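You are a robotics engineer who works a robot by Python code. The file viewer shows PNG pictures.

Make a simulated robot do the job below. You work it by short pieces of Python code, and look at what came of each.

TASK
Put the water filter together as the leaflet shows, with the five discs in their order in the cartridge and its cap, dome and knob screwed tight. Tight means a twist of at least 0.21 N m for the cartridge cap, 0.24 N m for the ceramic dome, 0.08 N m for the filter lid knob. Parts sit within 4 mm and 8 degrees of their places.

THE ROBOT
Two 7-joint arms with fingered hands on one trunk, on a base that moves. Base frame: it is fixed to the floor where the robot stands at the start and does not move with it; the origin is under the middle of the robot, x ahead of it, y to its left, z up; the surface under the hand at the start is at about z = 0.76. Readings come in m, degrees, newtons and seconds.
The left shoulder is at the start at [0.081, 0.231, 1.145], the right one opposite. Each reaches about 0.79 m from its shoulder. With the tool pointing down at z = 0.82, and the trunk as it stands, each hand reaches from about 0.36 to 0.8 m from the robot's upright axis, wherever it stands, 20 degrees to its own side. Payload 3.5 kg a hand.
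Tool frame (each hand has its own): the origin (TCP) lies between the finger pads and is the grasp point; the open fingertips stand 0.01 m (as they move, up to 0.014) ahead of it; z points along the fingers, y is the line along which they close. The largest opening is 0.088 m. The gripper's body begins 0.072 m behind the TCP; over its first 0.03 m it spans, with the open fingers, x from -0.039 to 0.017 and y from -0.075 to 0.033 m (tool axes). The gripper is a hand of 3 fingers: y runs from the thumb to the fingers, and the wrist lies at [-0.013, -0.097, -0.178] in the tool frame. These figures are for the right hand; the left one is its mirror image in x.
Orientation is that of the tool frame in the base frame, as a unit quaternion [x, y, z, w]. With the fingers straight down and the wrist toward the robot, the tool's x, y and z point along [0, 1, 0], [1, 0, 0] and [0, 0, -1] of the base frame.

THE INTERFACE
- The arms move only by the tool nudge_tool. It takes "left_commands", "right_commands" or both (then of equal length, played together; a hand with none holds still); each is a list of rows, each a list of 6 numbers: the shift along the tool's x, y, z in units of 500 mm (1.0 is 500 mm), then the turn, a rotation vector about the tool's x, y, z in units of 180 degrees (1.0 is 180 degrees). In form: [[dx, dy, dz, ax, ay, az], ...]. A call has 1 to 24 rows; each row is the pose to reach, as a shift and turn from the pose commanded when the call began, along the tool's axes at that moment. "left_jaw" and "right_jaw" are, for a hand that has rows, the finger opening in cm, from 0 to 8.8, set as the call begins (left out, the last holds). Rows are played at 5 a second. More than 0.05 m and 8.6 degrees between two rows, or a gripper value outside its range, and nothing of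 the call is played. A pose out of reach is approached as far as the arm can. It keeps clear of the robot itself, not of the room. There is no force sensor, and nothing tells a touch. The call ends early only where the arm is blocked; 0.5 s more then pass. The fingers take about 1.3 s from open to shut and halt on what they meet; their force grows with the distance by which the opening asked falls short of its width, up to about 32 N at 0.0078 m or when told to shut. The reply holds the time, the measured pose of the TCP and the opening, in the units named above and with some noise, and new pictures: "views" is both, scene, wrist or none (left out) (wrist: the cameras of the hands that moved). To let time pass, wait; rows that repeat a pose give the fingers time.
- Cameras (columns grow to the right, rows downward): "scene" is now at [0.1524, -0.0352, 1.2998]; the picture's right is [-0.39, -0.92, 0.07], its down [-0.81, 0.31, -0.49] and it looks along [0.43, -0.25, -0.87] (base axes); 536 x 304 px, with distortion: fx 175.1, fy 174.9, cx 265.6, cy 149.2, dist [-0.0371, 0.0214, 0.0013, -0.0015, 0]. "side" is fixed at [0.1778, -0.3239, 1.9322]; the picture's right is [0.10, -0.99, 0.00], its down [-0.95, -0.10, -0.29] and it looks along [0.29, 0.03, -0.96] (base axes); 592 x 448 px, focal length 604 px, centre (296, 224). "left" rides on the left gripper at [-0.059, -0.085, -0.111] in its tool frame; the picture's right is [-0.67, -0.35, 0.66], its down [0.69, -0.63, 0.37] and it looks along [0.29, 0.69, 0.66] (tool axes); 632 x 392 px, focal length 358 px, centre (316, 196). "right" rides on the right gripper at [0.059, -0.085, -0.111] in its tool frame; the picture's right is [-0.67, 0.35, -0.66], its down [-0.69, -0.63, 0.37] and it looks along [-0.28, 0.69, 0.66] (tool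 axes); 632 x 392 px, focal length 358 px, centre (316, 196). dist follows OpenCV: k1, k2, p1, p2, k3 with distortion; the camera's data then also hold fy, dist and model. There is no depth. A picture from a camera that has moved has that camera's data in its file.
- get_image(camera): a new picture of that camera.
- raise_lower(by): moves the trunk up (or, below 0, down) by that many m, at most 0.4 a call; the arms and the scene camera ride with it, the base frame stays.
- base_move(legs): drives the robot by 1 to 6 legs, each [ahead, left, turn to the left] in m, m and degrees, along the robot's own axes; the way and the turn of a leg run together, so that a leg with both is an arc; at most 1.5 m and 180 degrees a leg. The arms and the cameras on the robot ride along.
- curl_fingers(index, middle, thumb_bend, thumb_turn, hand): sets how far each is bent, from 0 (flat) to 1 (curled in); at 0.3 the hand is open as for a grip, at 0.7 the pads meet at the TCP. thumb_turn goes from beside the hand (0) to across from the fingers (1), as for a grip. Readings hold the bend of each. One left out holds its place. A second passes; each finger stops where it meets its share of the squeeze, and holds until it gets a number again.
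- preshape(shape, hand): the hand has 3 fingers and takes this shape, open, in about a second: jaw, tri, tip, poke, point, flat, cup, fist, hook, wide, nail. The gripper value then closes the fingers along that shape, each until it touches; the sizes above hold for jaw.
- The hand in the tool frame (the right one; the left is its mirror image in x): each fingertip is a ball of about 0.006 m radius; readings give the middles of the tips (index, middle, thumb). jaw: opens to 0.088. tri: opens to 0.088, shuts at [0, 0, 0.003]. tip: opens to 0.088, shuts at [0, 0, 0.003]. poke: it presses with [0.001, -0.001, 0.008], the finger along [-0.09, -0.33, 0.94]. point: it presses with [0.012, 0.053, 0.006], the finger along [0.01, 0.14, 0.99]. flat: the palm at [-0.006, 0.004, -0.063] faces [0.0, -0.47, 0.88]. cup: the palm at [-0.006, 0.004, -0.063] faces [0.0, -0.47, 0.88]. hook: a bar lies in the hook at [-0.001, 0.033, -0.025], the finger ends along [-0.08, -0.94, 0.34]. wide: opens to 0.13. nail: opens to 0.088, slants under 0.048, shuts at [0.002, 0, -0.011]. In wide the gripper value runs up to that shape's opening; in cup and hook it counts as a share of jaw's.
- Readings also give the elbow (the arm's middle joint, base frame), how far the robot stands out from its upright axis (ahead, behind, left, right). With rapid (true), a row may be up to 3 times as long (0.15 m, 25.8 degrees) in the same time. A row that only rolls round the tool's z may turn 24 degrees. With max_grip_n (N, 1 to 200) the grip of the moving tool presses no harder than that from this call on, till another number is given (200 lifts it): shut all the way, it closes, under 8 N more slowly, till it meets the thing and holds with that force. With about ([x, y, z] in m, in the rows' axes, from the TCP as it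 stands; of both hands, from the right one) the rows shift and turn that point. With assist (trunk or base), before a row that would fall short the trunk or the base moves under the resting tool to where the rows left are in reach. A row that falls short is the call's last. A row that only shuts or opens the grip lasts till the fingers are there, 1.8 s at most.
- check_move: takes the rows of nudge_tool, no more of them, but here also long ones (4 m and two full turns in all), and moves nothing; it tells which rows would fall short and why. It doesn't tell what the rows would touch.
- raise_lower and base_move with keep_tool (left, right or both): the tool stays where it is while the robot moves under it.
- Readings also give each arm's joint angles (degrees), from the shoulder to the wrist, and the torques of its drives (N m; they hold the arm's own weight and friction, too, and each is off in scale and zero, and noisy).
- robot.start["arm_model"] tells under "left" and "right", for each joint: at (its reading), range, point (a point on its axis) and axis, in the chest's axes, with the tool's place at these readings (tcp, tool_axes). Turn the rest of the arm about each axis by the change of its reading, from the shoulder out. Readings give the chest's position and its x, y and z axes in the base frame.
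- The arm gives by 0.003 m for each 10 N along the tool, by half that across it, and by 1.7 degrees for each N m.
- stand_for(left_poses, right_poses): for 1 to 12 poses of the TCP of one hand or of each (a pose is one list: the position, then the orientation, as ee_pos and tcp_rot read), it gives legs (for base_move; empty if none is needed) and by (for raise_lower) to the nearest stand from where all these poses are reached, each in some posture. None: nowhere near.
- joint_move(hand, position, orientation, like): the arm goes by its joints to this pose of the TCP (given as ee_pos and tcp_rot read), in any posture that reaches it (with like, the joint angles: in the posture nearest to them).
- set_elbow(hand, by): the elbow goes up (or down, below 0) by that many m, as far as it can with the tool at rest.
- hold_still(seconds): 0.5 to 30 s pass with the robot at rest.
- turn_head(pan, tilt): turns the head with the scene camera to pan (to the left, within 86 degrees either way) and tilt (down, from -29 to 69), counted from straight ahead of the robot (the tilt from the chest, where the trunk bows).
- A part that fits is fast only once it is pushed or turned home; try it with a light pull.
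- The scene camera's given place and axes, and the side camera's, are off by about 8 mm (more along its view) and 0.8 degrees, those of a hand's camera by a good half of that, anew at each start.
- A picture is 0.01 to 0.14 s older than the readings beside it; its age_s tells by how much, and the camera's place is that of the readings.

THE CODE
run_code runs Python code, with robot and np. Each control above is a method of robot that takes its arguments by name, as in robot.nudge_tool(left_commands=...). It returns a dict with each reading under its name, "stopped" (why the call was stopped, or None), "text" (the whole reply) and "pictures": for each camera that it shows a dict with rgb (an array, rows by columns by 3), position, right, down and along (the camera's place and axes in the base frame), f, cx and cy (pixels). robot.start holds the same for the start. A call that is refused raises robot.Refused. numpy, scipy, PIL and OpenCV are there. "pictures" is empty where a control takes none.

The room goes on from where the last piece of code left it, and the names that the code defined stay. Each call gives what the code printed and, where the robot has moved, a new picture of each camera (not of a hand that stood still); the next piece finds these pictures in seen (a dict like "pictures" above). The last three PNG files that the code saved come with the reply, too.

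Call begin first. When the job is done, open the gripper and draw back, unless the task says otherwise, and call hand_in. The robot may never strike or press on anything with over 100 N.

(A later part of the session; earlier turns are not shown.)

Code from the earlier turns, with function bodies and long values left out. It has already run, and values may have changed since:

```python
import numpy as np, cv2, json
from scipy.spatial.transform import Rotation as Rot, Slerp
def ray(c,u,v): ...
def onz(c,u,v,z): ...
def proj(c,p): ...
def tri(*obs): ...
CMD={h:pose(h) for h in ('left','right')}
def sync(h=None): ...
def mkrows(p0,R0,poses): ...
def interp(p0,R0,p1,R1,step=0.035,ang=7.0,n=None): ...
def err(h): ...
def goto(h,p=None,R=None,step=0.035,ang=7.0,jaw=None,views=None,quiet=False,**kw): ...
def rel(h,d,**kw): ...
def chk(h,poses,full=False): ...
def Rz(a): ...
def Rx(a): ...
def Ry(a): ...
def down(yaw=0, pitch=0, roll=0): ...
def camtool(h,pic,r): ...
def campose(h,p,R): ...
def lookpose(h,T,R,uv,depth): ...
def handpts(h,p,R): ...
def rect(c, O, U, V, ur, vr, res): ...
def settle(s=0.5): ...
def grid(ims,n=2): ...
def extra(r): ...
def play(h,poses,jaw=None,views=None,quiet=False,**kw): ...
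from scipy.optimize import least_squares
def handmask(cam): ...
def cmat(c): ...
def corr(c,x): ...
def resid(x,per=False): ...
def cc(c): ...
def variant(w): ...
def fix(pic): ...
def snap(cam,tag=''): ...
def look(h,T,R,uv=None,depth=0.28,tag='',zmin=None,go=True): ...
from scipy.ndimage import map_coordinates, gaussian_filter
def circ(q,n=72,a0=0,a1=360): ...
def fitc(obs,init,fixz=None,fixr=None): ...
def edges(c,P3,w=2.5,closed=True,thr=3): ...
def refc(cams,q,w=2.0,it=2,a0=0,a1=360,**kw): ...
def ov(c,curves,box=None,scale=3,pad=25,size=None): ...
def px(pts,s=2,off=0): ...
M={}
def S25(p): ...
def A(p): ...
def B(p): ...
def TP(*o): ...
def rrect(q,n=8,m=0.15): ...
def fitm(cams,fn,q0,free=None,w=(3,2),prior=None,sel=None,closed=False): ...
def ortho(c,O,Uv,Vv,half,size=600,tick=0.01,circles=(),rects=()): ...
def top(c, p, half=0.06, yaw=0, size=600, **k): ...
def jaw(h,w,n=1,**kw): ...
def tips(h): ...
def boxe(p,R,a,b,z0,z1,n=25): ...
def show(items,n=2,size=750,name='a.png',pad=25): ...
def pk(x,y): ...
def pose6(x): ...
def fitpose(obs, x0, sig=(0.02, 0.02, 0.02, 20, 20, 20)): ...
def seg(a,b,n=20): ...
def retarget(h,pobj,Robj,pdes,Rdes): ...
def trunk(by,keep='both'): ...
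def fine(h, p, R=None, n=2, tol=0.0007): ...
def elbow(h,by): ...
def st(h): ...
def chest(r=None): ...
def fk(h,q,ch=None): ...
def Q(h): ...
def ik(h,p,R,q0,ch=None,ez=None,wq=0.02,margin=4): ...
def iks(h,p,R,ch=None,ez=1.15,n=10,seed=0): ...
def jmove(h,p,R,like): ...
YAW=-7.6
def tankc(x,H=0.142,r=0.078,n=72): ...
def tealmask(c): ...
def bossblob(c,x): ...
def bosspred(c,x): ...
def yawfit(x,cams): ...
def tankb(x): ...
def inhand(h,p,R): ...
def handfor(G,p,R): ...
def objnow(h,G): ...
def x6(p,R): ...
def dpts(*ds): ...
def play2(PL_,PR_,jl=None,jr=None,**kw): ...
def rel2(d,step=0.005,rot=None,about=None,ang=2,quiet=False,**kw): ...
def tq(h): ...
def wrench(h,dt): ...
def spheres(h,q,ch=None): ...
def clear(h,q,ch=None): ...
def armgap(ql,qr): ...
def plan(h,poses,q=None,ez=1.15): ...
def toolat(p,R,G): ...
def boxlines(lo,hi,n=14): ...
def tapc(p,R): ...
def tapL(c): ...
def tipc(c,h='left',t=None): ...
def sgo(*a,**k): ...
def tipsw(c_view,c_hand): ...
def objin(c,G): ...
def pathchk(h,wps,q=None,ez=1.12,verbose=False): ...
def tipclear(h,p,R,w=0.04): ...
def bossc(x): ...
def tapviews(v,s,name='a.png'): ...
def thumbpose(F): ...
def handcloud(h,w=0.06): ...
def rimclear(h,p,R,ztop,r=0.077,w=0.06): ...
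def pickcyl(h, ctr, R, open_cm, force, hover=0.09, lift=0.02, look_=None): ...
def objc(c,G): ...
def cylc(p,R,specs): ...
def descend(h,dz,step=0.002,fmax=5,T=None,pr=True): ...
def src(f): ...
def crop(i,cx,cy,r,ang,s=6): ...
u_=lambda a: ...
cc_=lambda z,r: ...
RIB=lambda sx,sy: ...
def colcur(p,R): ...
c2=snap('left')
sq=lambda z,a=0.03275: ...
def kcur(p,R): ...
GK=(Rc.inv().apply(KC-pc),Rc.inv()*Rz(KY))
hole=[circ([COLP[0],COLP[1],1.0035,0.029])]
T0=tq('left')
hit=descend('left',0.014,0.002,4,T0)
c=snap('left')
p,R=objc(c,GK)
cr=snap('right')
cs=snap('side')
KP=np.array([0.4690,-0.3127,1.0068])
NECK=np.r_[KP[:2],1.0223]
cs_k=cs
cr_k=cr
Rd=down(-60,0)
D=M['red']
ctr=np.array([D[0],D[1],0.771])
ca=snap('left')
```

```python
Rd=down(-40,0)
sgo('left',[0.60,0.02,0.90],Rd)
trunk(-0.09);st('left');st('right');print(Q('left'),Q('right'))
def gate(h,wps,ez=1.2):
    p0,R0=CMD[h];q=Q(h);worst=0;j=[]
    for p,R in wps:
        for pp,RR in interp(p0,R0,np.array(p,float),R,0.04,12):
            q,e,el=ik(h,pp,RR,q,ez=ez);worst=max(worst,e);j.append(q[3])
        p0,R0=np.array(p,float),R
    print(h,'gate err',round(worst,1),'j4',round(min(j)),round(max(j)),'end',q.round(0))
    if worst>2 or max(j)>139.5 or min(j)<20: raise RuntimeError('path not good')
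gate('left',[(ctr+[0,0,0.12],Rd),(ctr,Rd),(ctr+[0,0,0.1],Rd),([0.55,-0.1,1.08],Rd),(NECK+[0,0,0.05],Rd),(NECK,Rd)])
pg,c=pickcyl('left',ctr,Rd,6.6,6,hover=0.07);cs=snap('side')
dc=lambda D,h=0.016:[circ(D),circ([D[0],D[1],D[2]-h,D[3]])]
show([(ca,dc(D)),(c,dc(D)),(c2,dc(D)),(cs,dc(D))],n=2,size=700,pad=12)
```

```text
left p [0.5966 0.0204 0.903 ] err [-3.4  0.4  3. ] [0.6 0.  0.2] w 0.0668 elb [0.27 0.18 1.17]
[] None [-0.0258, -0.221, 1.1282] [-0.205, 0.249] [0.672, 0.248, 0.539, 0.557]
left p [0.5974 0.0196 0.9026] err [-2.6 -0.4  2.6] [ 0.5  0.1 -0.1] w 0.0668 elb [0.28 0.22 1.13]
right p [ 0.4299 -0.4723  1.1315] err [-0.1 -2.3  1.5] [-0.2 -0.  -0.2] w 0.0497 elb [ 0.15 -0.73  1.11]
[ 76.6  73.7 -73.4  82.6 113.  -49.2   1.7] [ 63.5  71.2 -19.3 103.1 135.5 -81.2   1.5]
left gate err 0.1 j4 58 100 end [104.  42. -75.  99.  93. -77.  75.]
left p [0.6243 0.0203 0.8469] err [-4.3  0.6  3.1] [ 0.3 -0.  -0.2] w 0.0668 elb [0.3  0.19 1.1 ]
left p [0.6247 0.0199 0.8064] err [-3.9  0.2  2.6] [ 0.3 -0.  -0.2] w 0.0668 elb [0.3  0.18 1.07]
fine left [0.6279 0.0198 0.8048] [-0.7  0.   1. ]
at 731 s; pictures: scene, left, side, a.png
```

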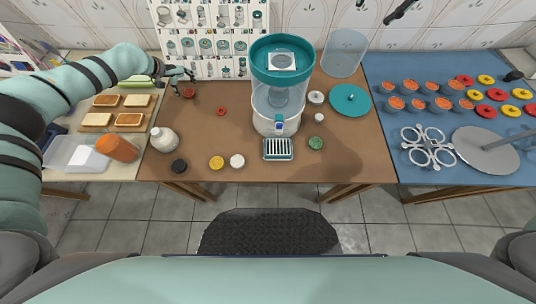

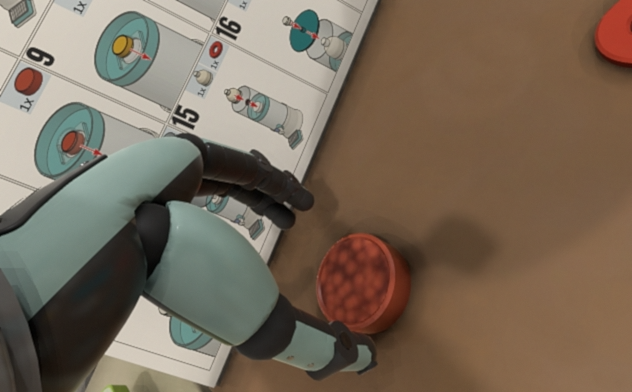

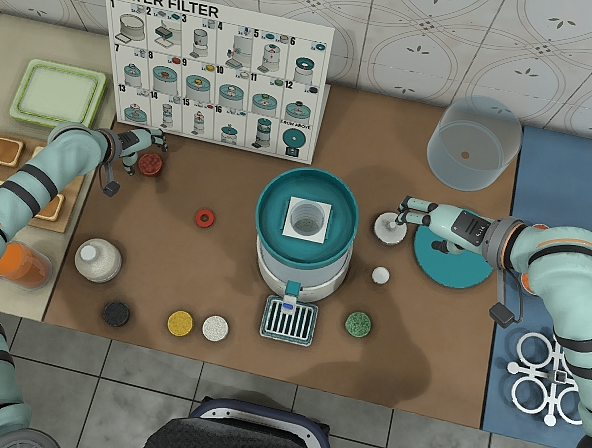

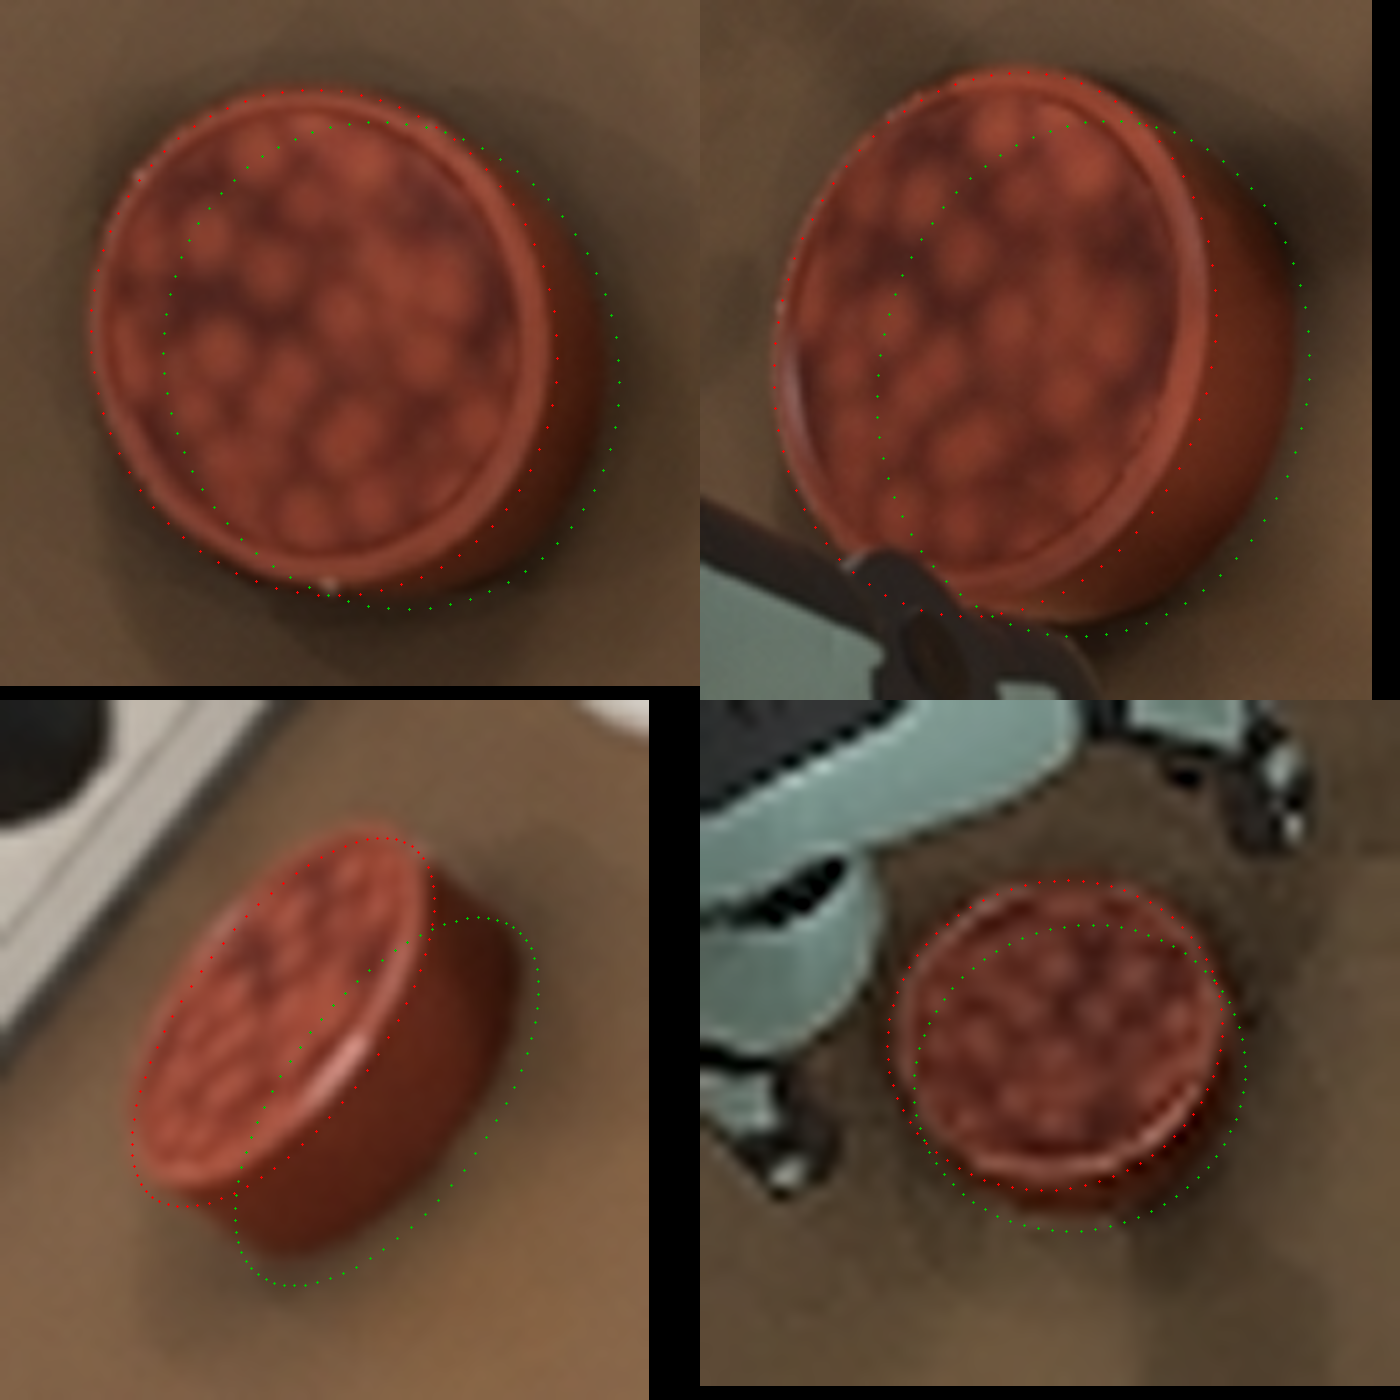

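```python
D=np.array([0.6290,0.0193,0.776,0.0237])
rel('left',[0.001,-0.0005,-0.0293],step=0.008);settle()
jaw('left',5.4,n=2);jaw('left',0,max_grip_n=6);settle();st('left')
ca=snap('left');pc,Rc=ca['tool'];print(ca['tips'],pc,pc+Rc.apply(ca['tips']))
GD=(Rc.inv().apply(D[:3]-pc),Rc.inv()*Rz(0));print(GD[0])
rel('left',[0,0,0.03],step=0.008);settle();c=snap('left');print(c['tips'])
dcur=lambda p,R:cylc(p,R,[(0,0.0237),(-0.015,0.0237)])
show([(ca,dcur(D[:3],Rz(0))),(c,dcur(*objc(c,GD)))],n=2,size=800,pad=25)
```

```text
left p [0.63   0.0205 0.7754] err [-2.5  1.1  3.2] [ 0.3 -0.  -0.2] w 0.0668 elb [0.3  0.17 1.05]
left p [0.6292 0.0194 0.7753] err [-3.3  0.   3.1] [ 0.4 -0.1 -0.2] w 0.0408 elb [0.3  0.17 1.05]
[[-0.0068, 0.0254, 0.0042], [0.0068, 0.025, 0.0032], [0.0002, -0.0275, 0.0027]] [0.6298 0.0196 0.7745] [[ 0.6448 -0.002   0.7702]
 [ 0.6532  0.0087  0.7713]
 [ 0.6089  0.0375  0.7718]]
[-0.0007 -0.0004 -0.0015]
left p [0.6303 0.0203 0.8045] err [-2.2  0.9  2.3] [ 0.4 -0.1 -0.2] w 0.0408 elb [0.3  0.18 1.07]
[[-0.0068, 0.0254, 0.0042], [0.0068, 0.025, 0.0032], [0.0002, -0.0275, 0.0027]]
at 737 s; pictures: scene, left, side, a.png
```

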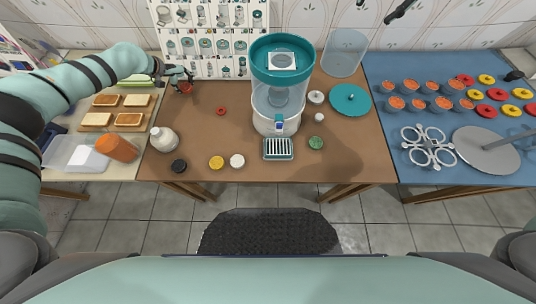

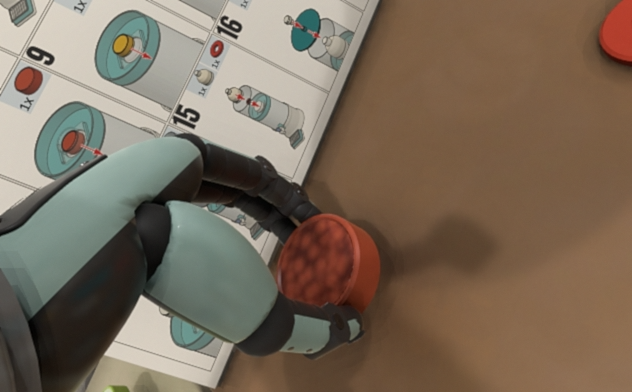

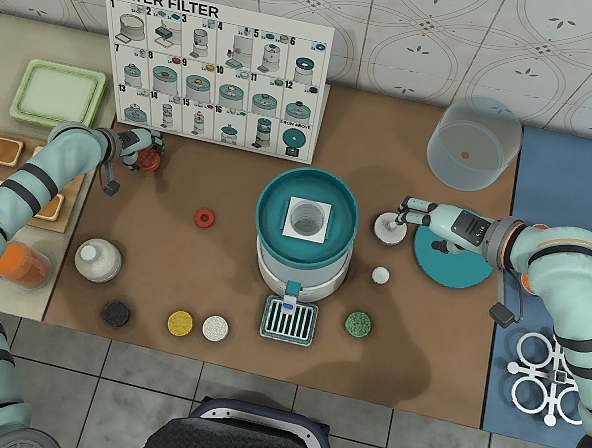

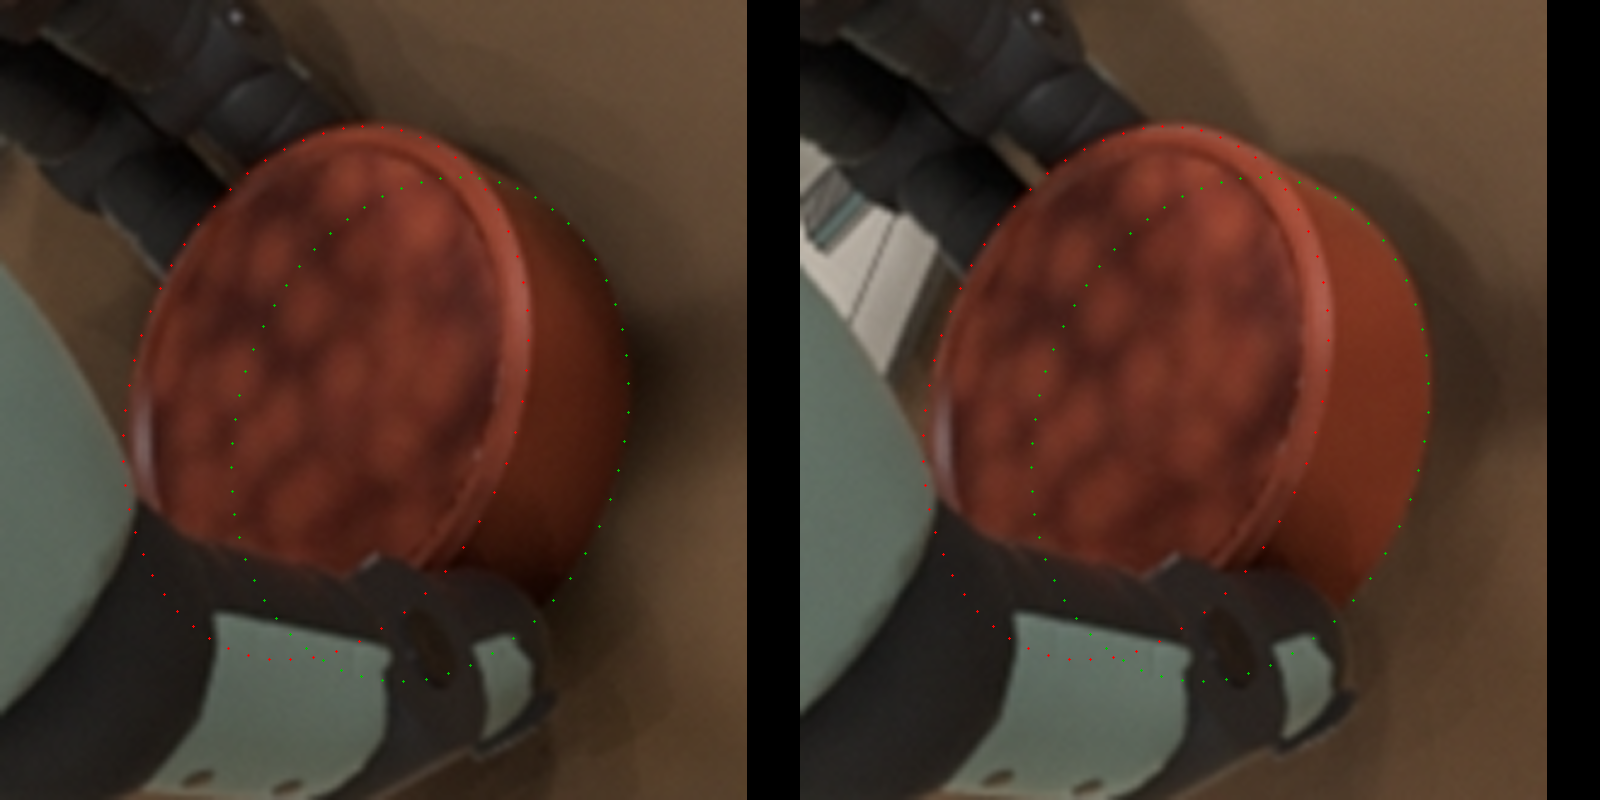

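```python
sgo('left',[0.56,0.0,0.93],Rd,step=0.03)
trunk(0.09)
sgo('left',[0.50,-0.10,1.08],Rd,step=0.03)
def discover(h,GD,Rd,gap=0.006):
    Ro=Rd*GD[1];Rl=Rz(Ro.as_euler('xyz',degrees=True)[2])
    ph,Rh=handfor(GD,NECK+[0,0,0.015+gap],Rl)
    sgo(h,ph+[0,0,0.035],Rh,step=0.03);sgo(h,ph,Rh,step=0.012)
    fine(h,ph);return discview(h,GD)
neck=lambda:[circ([*NECK,0.0275]),circ([*NECK,0.0253])]
def discview(h,GD,ovl=True):
    c=snap(h);o=snap('right' if h=='left' else 'left');cs=snap('side');p,R=objc(c,GD);print('disc',x6(p,R),((p-NECK)*1000).round(1))
    cur=dcur(p,R)+neck()
    show([(c,cur),(o,cur),(cs,cur)] if ovl else [(c,cur,None,'no'),(o,cur,None,'no'),(cs,cur,None,'no')],n=3,size=640,pad=12);return c,o,cs
_=discover('left',GD,Rd)
```

```text
left p [ 0.5574 -0.0008  0.9336] err [-2.6 -0.8  3.6] [ 0.5 -0.2 -0.1] w 0.0405 elb [0.26 0.23 1.17]
[] None [-0.0539, -0.2168, 1.2217] [-0.295, 0.159] [0.63, 0.248, 0.531, 0.548]
left p [ 0.4974 -0.0996  1.0855] err [-2.6  0.4  5.5] [ 0.4 -0.1 -0.1] w 0.0404 elb [0.26 0.2  1.29]
left p [ 0.4688 -0.3135  1.0787] err [-1.  -1.1  1.9] [ 0.4  0.1 -0.2] w 0.0408 elb [0.33 0.04 1.29]
left p [ 0.4678 -0.3128  1.0433] err [-2.  -0.4  1.5] [ 0.2  0.  -0.2] w 0.0408 elb [0.33 0.03 1.27]
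fine left [ 0.4692 -0.3128  1.0421] [-0.5 -0.4  0.3]
disc [ 0.4685 -0.3131  1.0436  0.1137  0.0006  0.0972] [-0.5 -0.4 21.3]
at 750 s; pictures: scene, left, side, a.png
```

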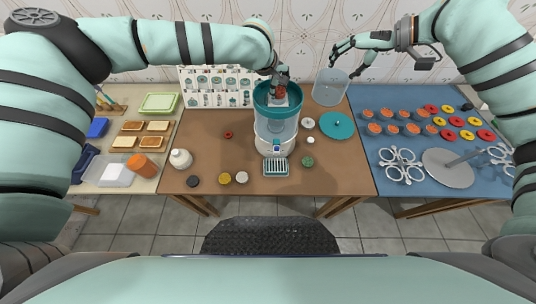

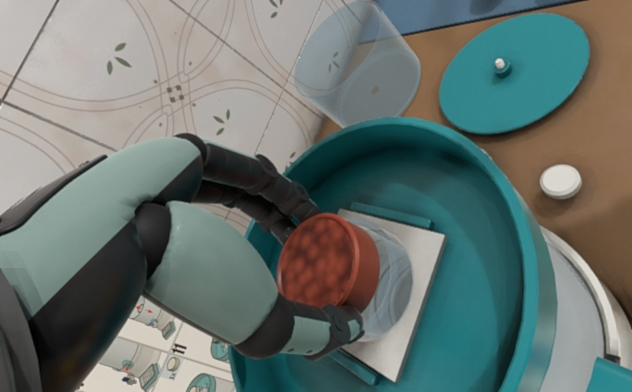

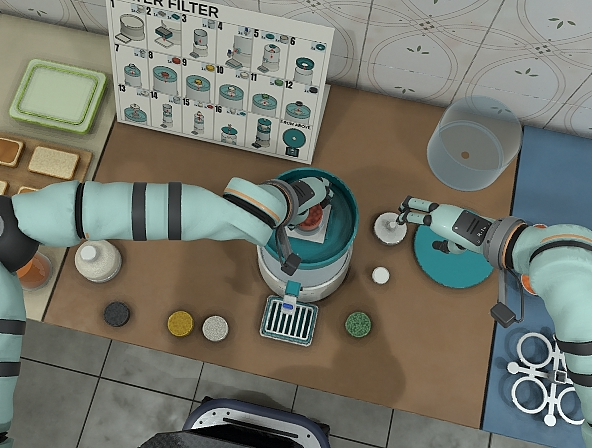

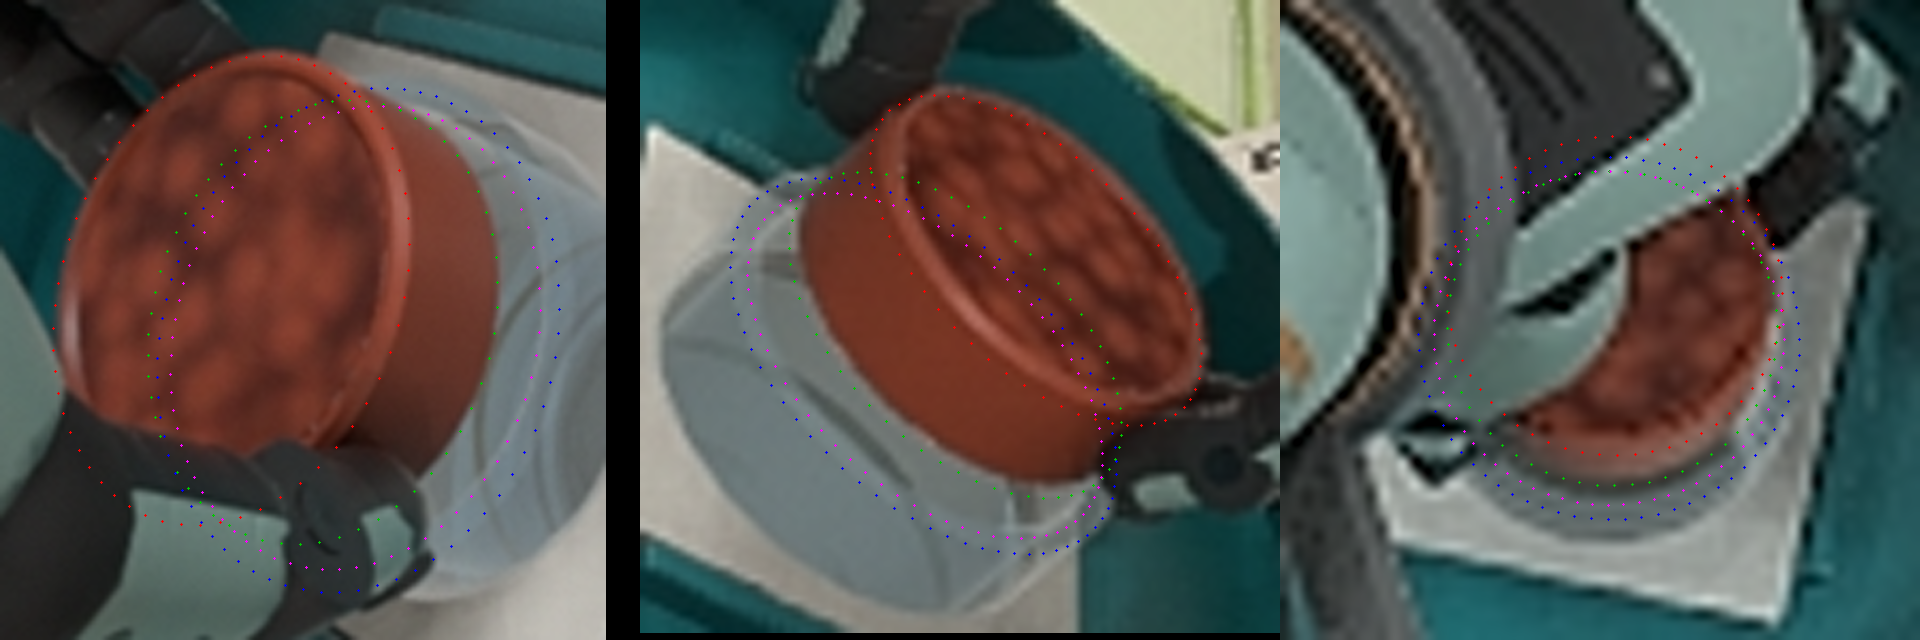

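```python
T0=tq('left');print(descend('left',0.0105,0.0015,2.5,T0));settle();_=discview('left',GD)
```

```text
1.0388 [-1.8 -0.5  1.7] [ 0.1  0.8 -1.2]
1.0373 [-1.9  0.1  2.6] [ 0.2 -0.7 -0. ]
1.0358 [-1.5 -0.2  1.1] [ 0.4 -0.2 -0.3]
1.0343 [-3.3 -0.2  1.5] [ 0.7 -0.5 -0.5]
1.0328 [-1.5  1.2  2. ] [ 1.2 -0.4 -0.5]
1.0313 [-3.1  0.2  2.4] [ 0.7 -1.9 -0.2]
1.0298 [-2.9  0.1  3.5] [0.8 0.1 2.2]
False
disc [ 0.4686 -0.3119  1.0345  0.0241 -0.1563  0.1773] [-0.4  0.8 12.2]
at 754 s; pictures: scene, left, side, a.png
```

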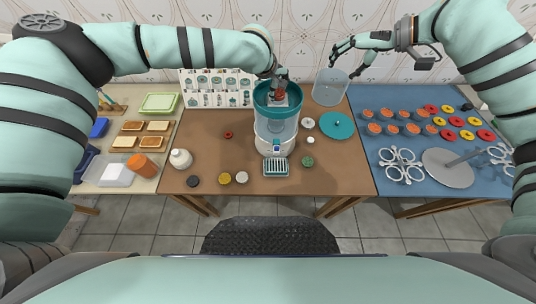

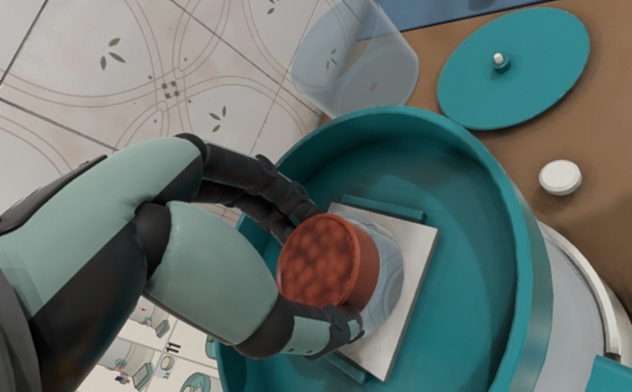

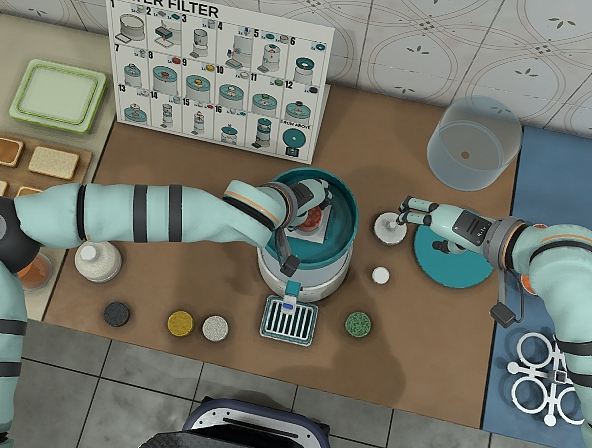

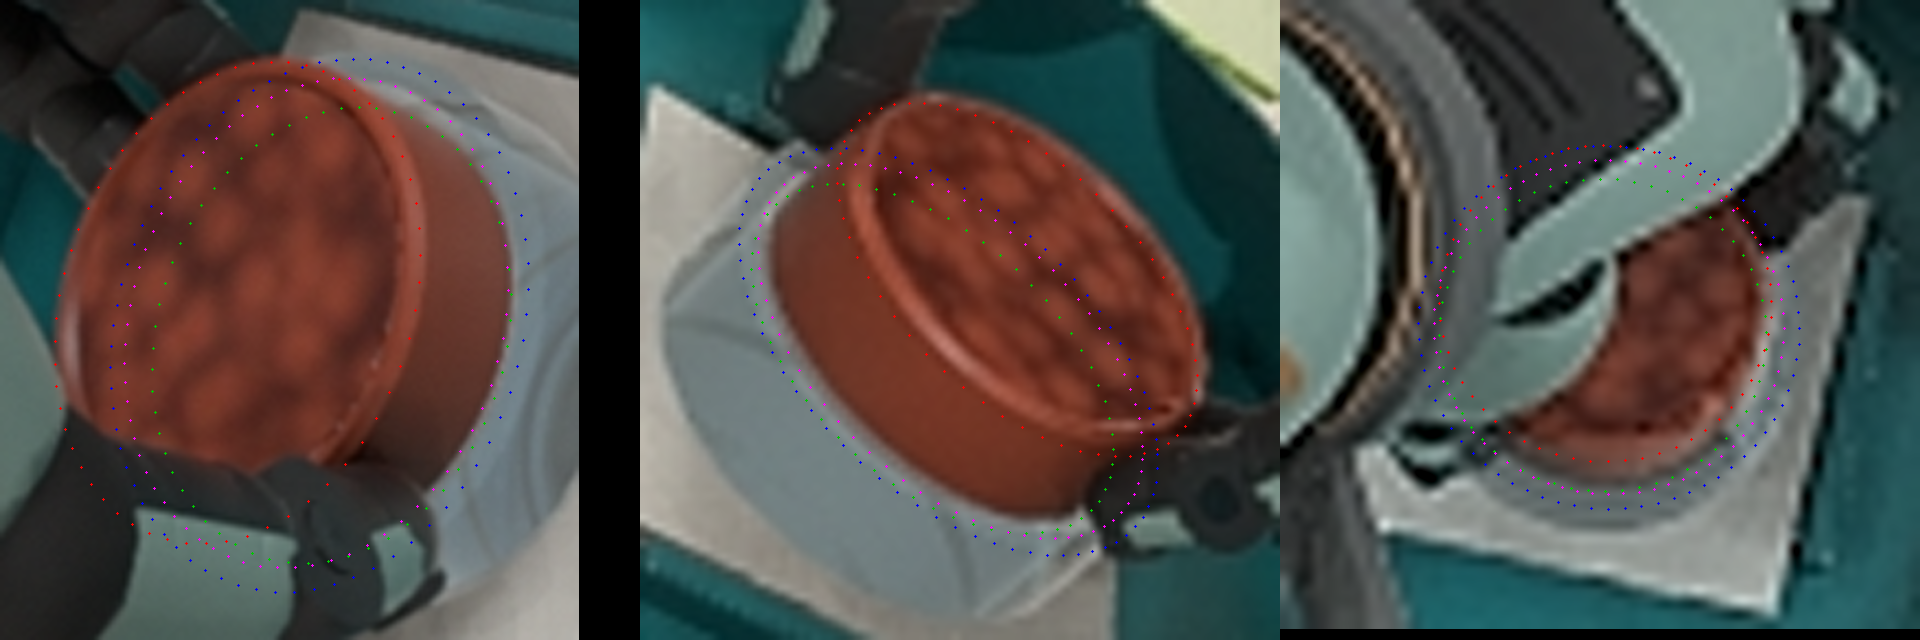

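```python
rel('left',[0,0,0.001],quiet=True);rel('left',[-0.0005,-0.0015,0],quiet=True);settle()
print(descend('left',0.004,0.001,3.5,T0));settle();_=discview('left',GD,False)
```

```text
1.0298 [-2.2  0.   2.1] [0.  1.1 3.1]
1.0288 [-1.6 -0.2  4.1] [-0.3  0.4  4.5]
True
disc [ 0.4693 -0.3133  1.0342 -0.0383 -0.2987  0.068 ] [ 0.3 -0.6 11.9]
at 756 s; pictures: scene, side, a.png
```

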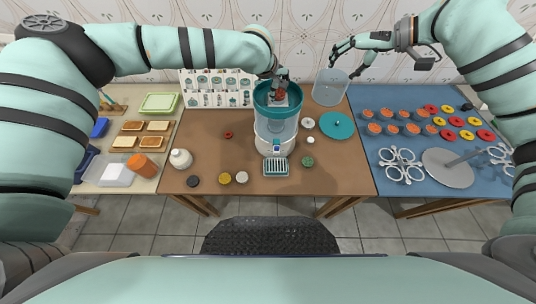

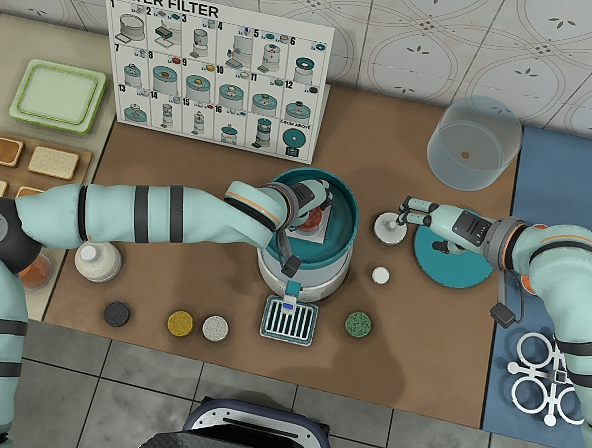

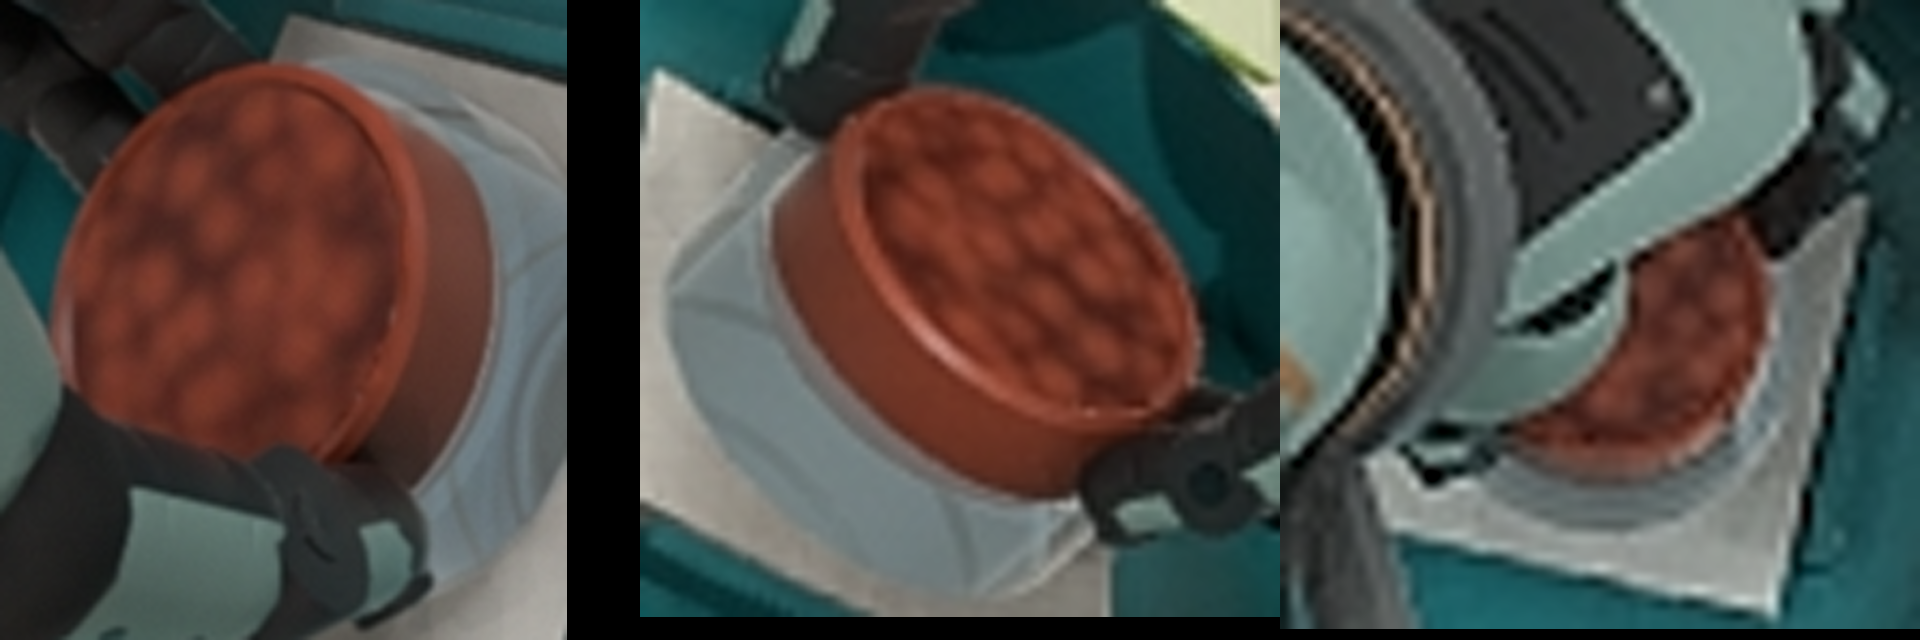

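```python
rel('left',[0,0,0.008],step=0.002);settle()
c=snap('left');o=snap('right');cs=snap('side');p,R=objc(c,GD);cur=dcur(p,R)+neck()
show([(c,cur,None,'no'),(o,cur,None,'no'),(cs,cur,None,'no')],n=2,size=900,pad=22)
```

```text
left p [ 0.4695 -0.3142  1.0386] err [-1.9 -0.8  1.8] [ 0.2  0.  -0.1] w 0.04 elb [0.33 0.03 1.27]
at 758 s; pictures: scene, left, side, a.png
```

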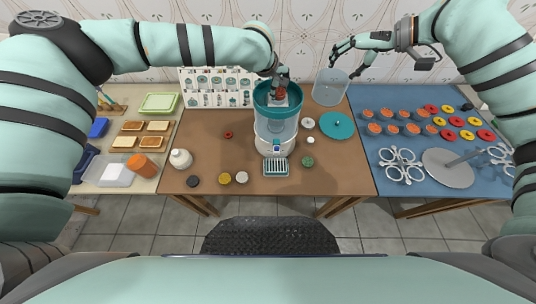

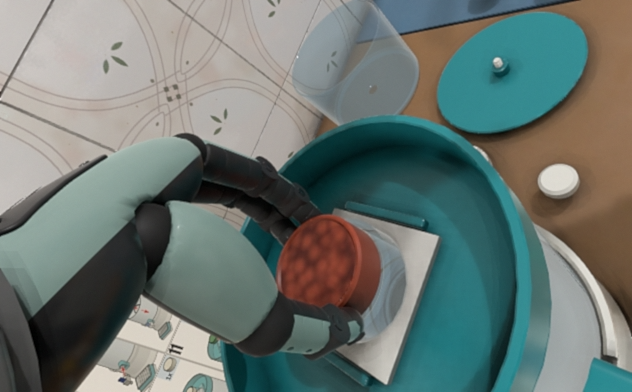

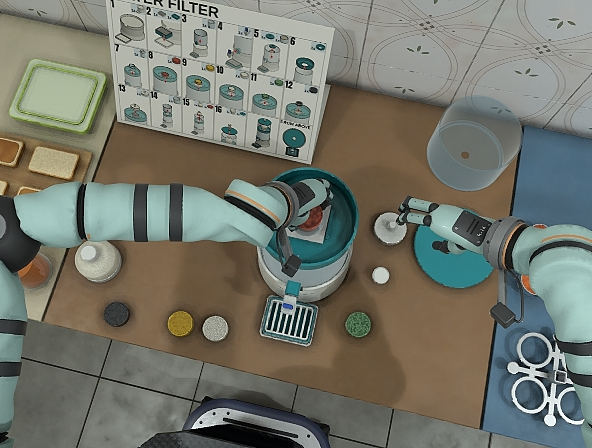

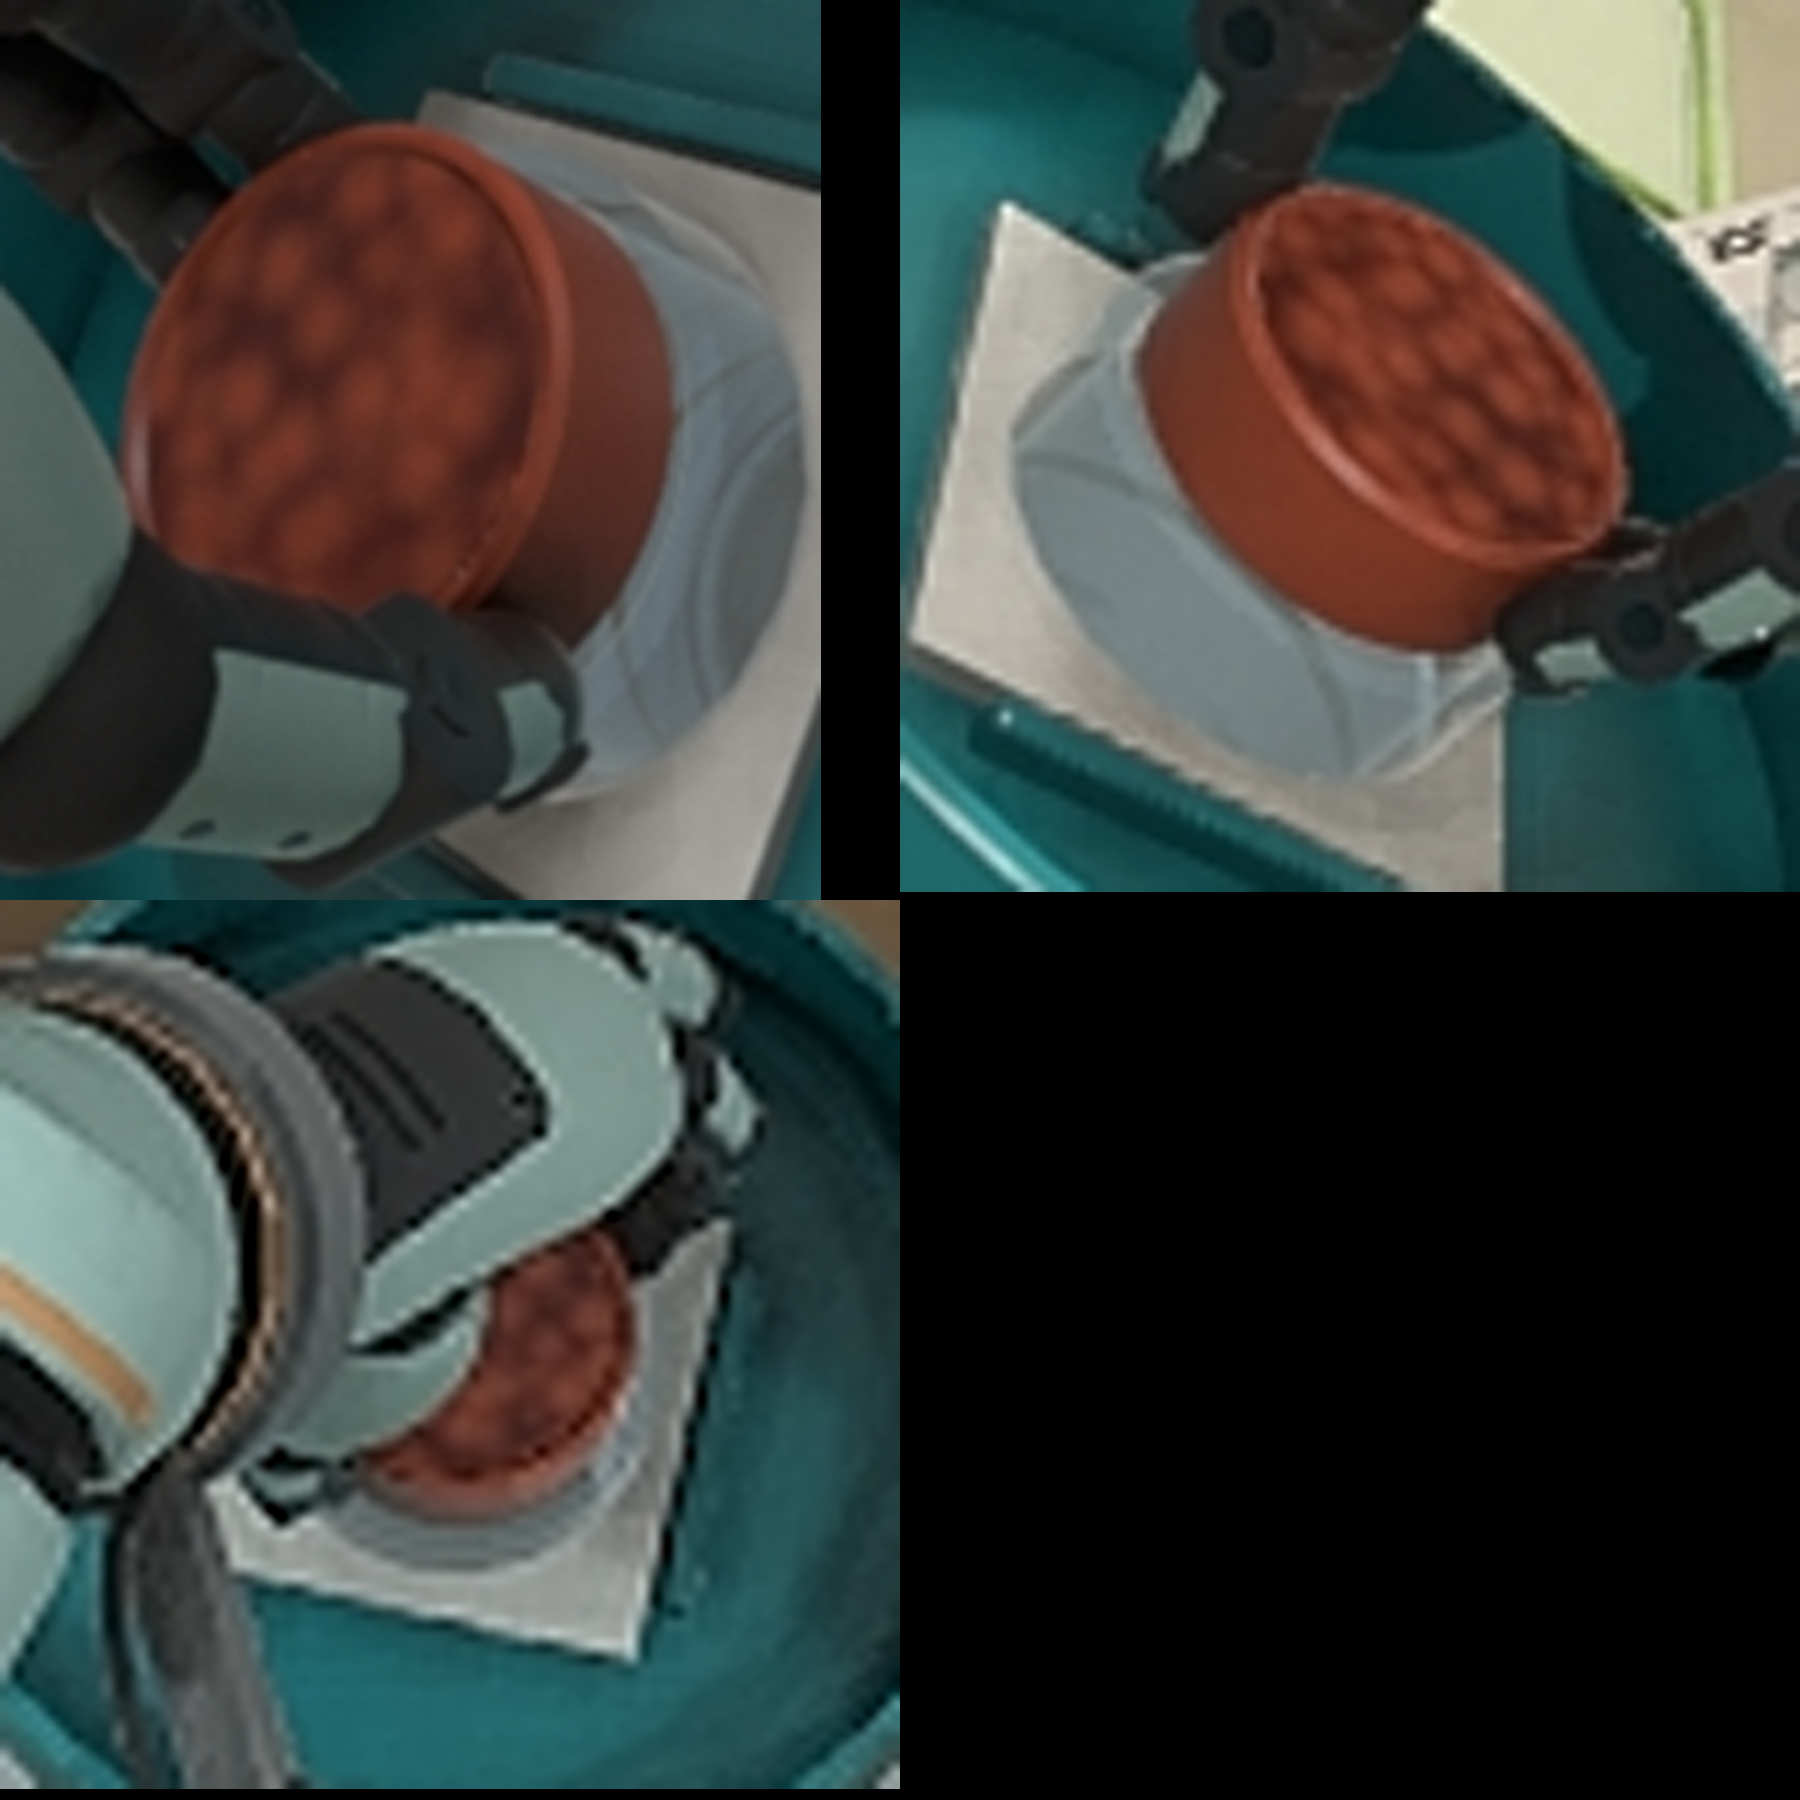

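```python
def edgeg(c,P3,ctr,gate_,w=3,thr=8):
    uv=proj(c,P3);img=c.setdefault('sm',gaussian_filter(c['rgb'].astype(float),(0.7,0.7,0)));H,W=img.shape[:2]
    t=np.gradient(uv,axis=0);t/=np.linalg.norm(t,axis=1)[:,None];n=np.c_[t[:,1],-t[:,0]];c0=proj(c,np.array(ctr)).ravel()
    n*=np.sign(((uv-c0)*n).sum(1))[:,None];ss=np.arange(-w-2,w+2.01,0.25);out=[]
    for i,(p_,n_) in enumerate(zip(uv,n)):
        if not(6<p_[0]<W-6 and 6<p_[1]<H-6): continue
        xy=p_+ss[:,None]*n_;pr=np.stack([map_coordinates(img[...,k],[xy[:,1],xy[:,0]],order=1,mode='nearest') for k in range(3)],1)
        f=gate_(pr);g=f[:-4]-f[4:];g[:6]=0;g[-6:]=0;k=np.argmax(g)
        if g[k]<thr or k<=6 or k>=len(g)-7: continue
        dk=(g[k-1]-g[k+1])/(2*(g[k-1]-2*g[k]+g[k+1])+1e-9)
        out.append((i,p_+(ss[k+2]+0.25*dk)*n_,n_))
    return out
def autofit(cams,curves,p,R,gate_,sig=(0.003,0.003,0.003,3,3,3),ws=(4,2.5,1.5),thr=8,vis=None):
    x0=np.zeros(6);x=x0.copy();P_=lambda x:(p+x[:3],Rot.from_rotvec(np.radians(x[3:]))*R)
    for w in ws:
        pp,RR=P_(x);O=[]
        for c in cams:
            for j,L in enumerate(curves):
                e=edgeg(c,pp+RR.apply(L),pp+RR.apply([0,0,L[:,2].mean()]),gate_,w*(0.6 if c['cam']=='side' else 1),thr)
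                if vis: e=[a for a in e if vis(c,j,pp+RR.apply(L[a[0]]),pp,RR)]
                if e:O.append((c,L[[a[0] for a in e]],np.array([a[1] for a in e]),np.array([a[2] for a in e])))
        def f(x):
            pp,RR=P_(x);return np.r_[np.concatenate([((np.atleast_2d(proj(c,pp+RR.apply(L)))-uv)*n).sum(1) for c,L,uv,n in O]),(x-x0)/np.array(sig)*0.7]
        s=least_squares(f,x,x_scale=[.001]*3+[1]*3,loss='cauchy',f_scale=0.5);x=s.x
    return P_(x)+(x,[len(o[1]) for o in O],round(float(np.median(np.abs(s.fun[:-6]))),2))
g_white=lambda pr:pr[:,0]
g_red=lambda pr:pr[:,0]-pr[:,1]
a_=0.0327;FL=[seg([a_*s1,a_*s2,0],[a_*s3,a_*s4,0],24)[1:-1] for s1,s2,s3,s4 in((1,1,1,-1),(1,-1,-1,-1),(-1,-1,-1,1),(-1,1,1,1))]
q=autofit([cs_k,cr_k],FL,KP,Rz(YAW),g_white,sig=(.003,.003,.001,.01,.01,3));print(q[0],q[2:],x6(*q[:2]))
KP=q[0];KR=q[1];NECK=KP+[0,0,0.0155]
def tie(c):
    q=autofit([c],FL,KP,KR,g_white,sig=(.002,.002,.001,.01,.01,.5))
    d=dict(c);d['position']=np.array(c['position'])-q[2][:3];print(c['cam'],'tie',(q[2][:3]*1000).round(1),q[3:]);return d
DC=[circ([0,0,0,0.0237],48),circ([0,0,-0.015,0.0237],48)]
def dvis(c,j,P,p,R):
    n=R.inv().apply(P-p);n[2]=0;s=R.apply(n)@(np.array(c['position'])-P)
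    return s<0 if j==0 else s>0
def discfit(cams,p,R,g):
    T=[tie(c) for c in cams];q=autofit(T,DC,p,R,g,sig=(.003,.003,.003,4,4,.01),vis=dvis,thr=6)
    b=q[0]+q[1].apply([0,0,-0.015]);print('disc bottom off',((b-NECK)*1000).round(1),'tilt',x6(*q[:2])[3:5].round(1),q[3:])
    cur=dcur(*q[:2])+neck()[:1]+[KP+KR.apply(np.vstack(FL))[::2]]
    show([(t,cur) for t in T],n=3,size=640,pad=4);return q[0],q[1],b-NECK
r_=discfit([c,o,cs],p,R,g_red)
```

```text
[ 0.4683 -0.3126  1.0086] (array([-0.0007,  0.0001,  0.0018,  0.0003, -0.0004,  0.8605]), [20, 22, 22, 22, 22, 22, 22, 22], 0.19) [ 0.4683 -0.3126  1.0086  0.0004 -0.0003 -6.7395]
left tie [-0.7 -0.9 -0. ] ([1, 22, 22, 10], 0.13)
right tie [-0.3 -0.7  0.7] ([19, 22, 22, 10], 0.22)
side tie [ 0.2  0.2 -0. ] ([3, 22, 20, 5], 0.16)
disc bottom off [-0.7  0.1  1.8] tilt [ 2.1 -0.2] ([19, 13, 26, 21, 8, 12], 0.29)
at 758 s; pictures: a.png
```

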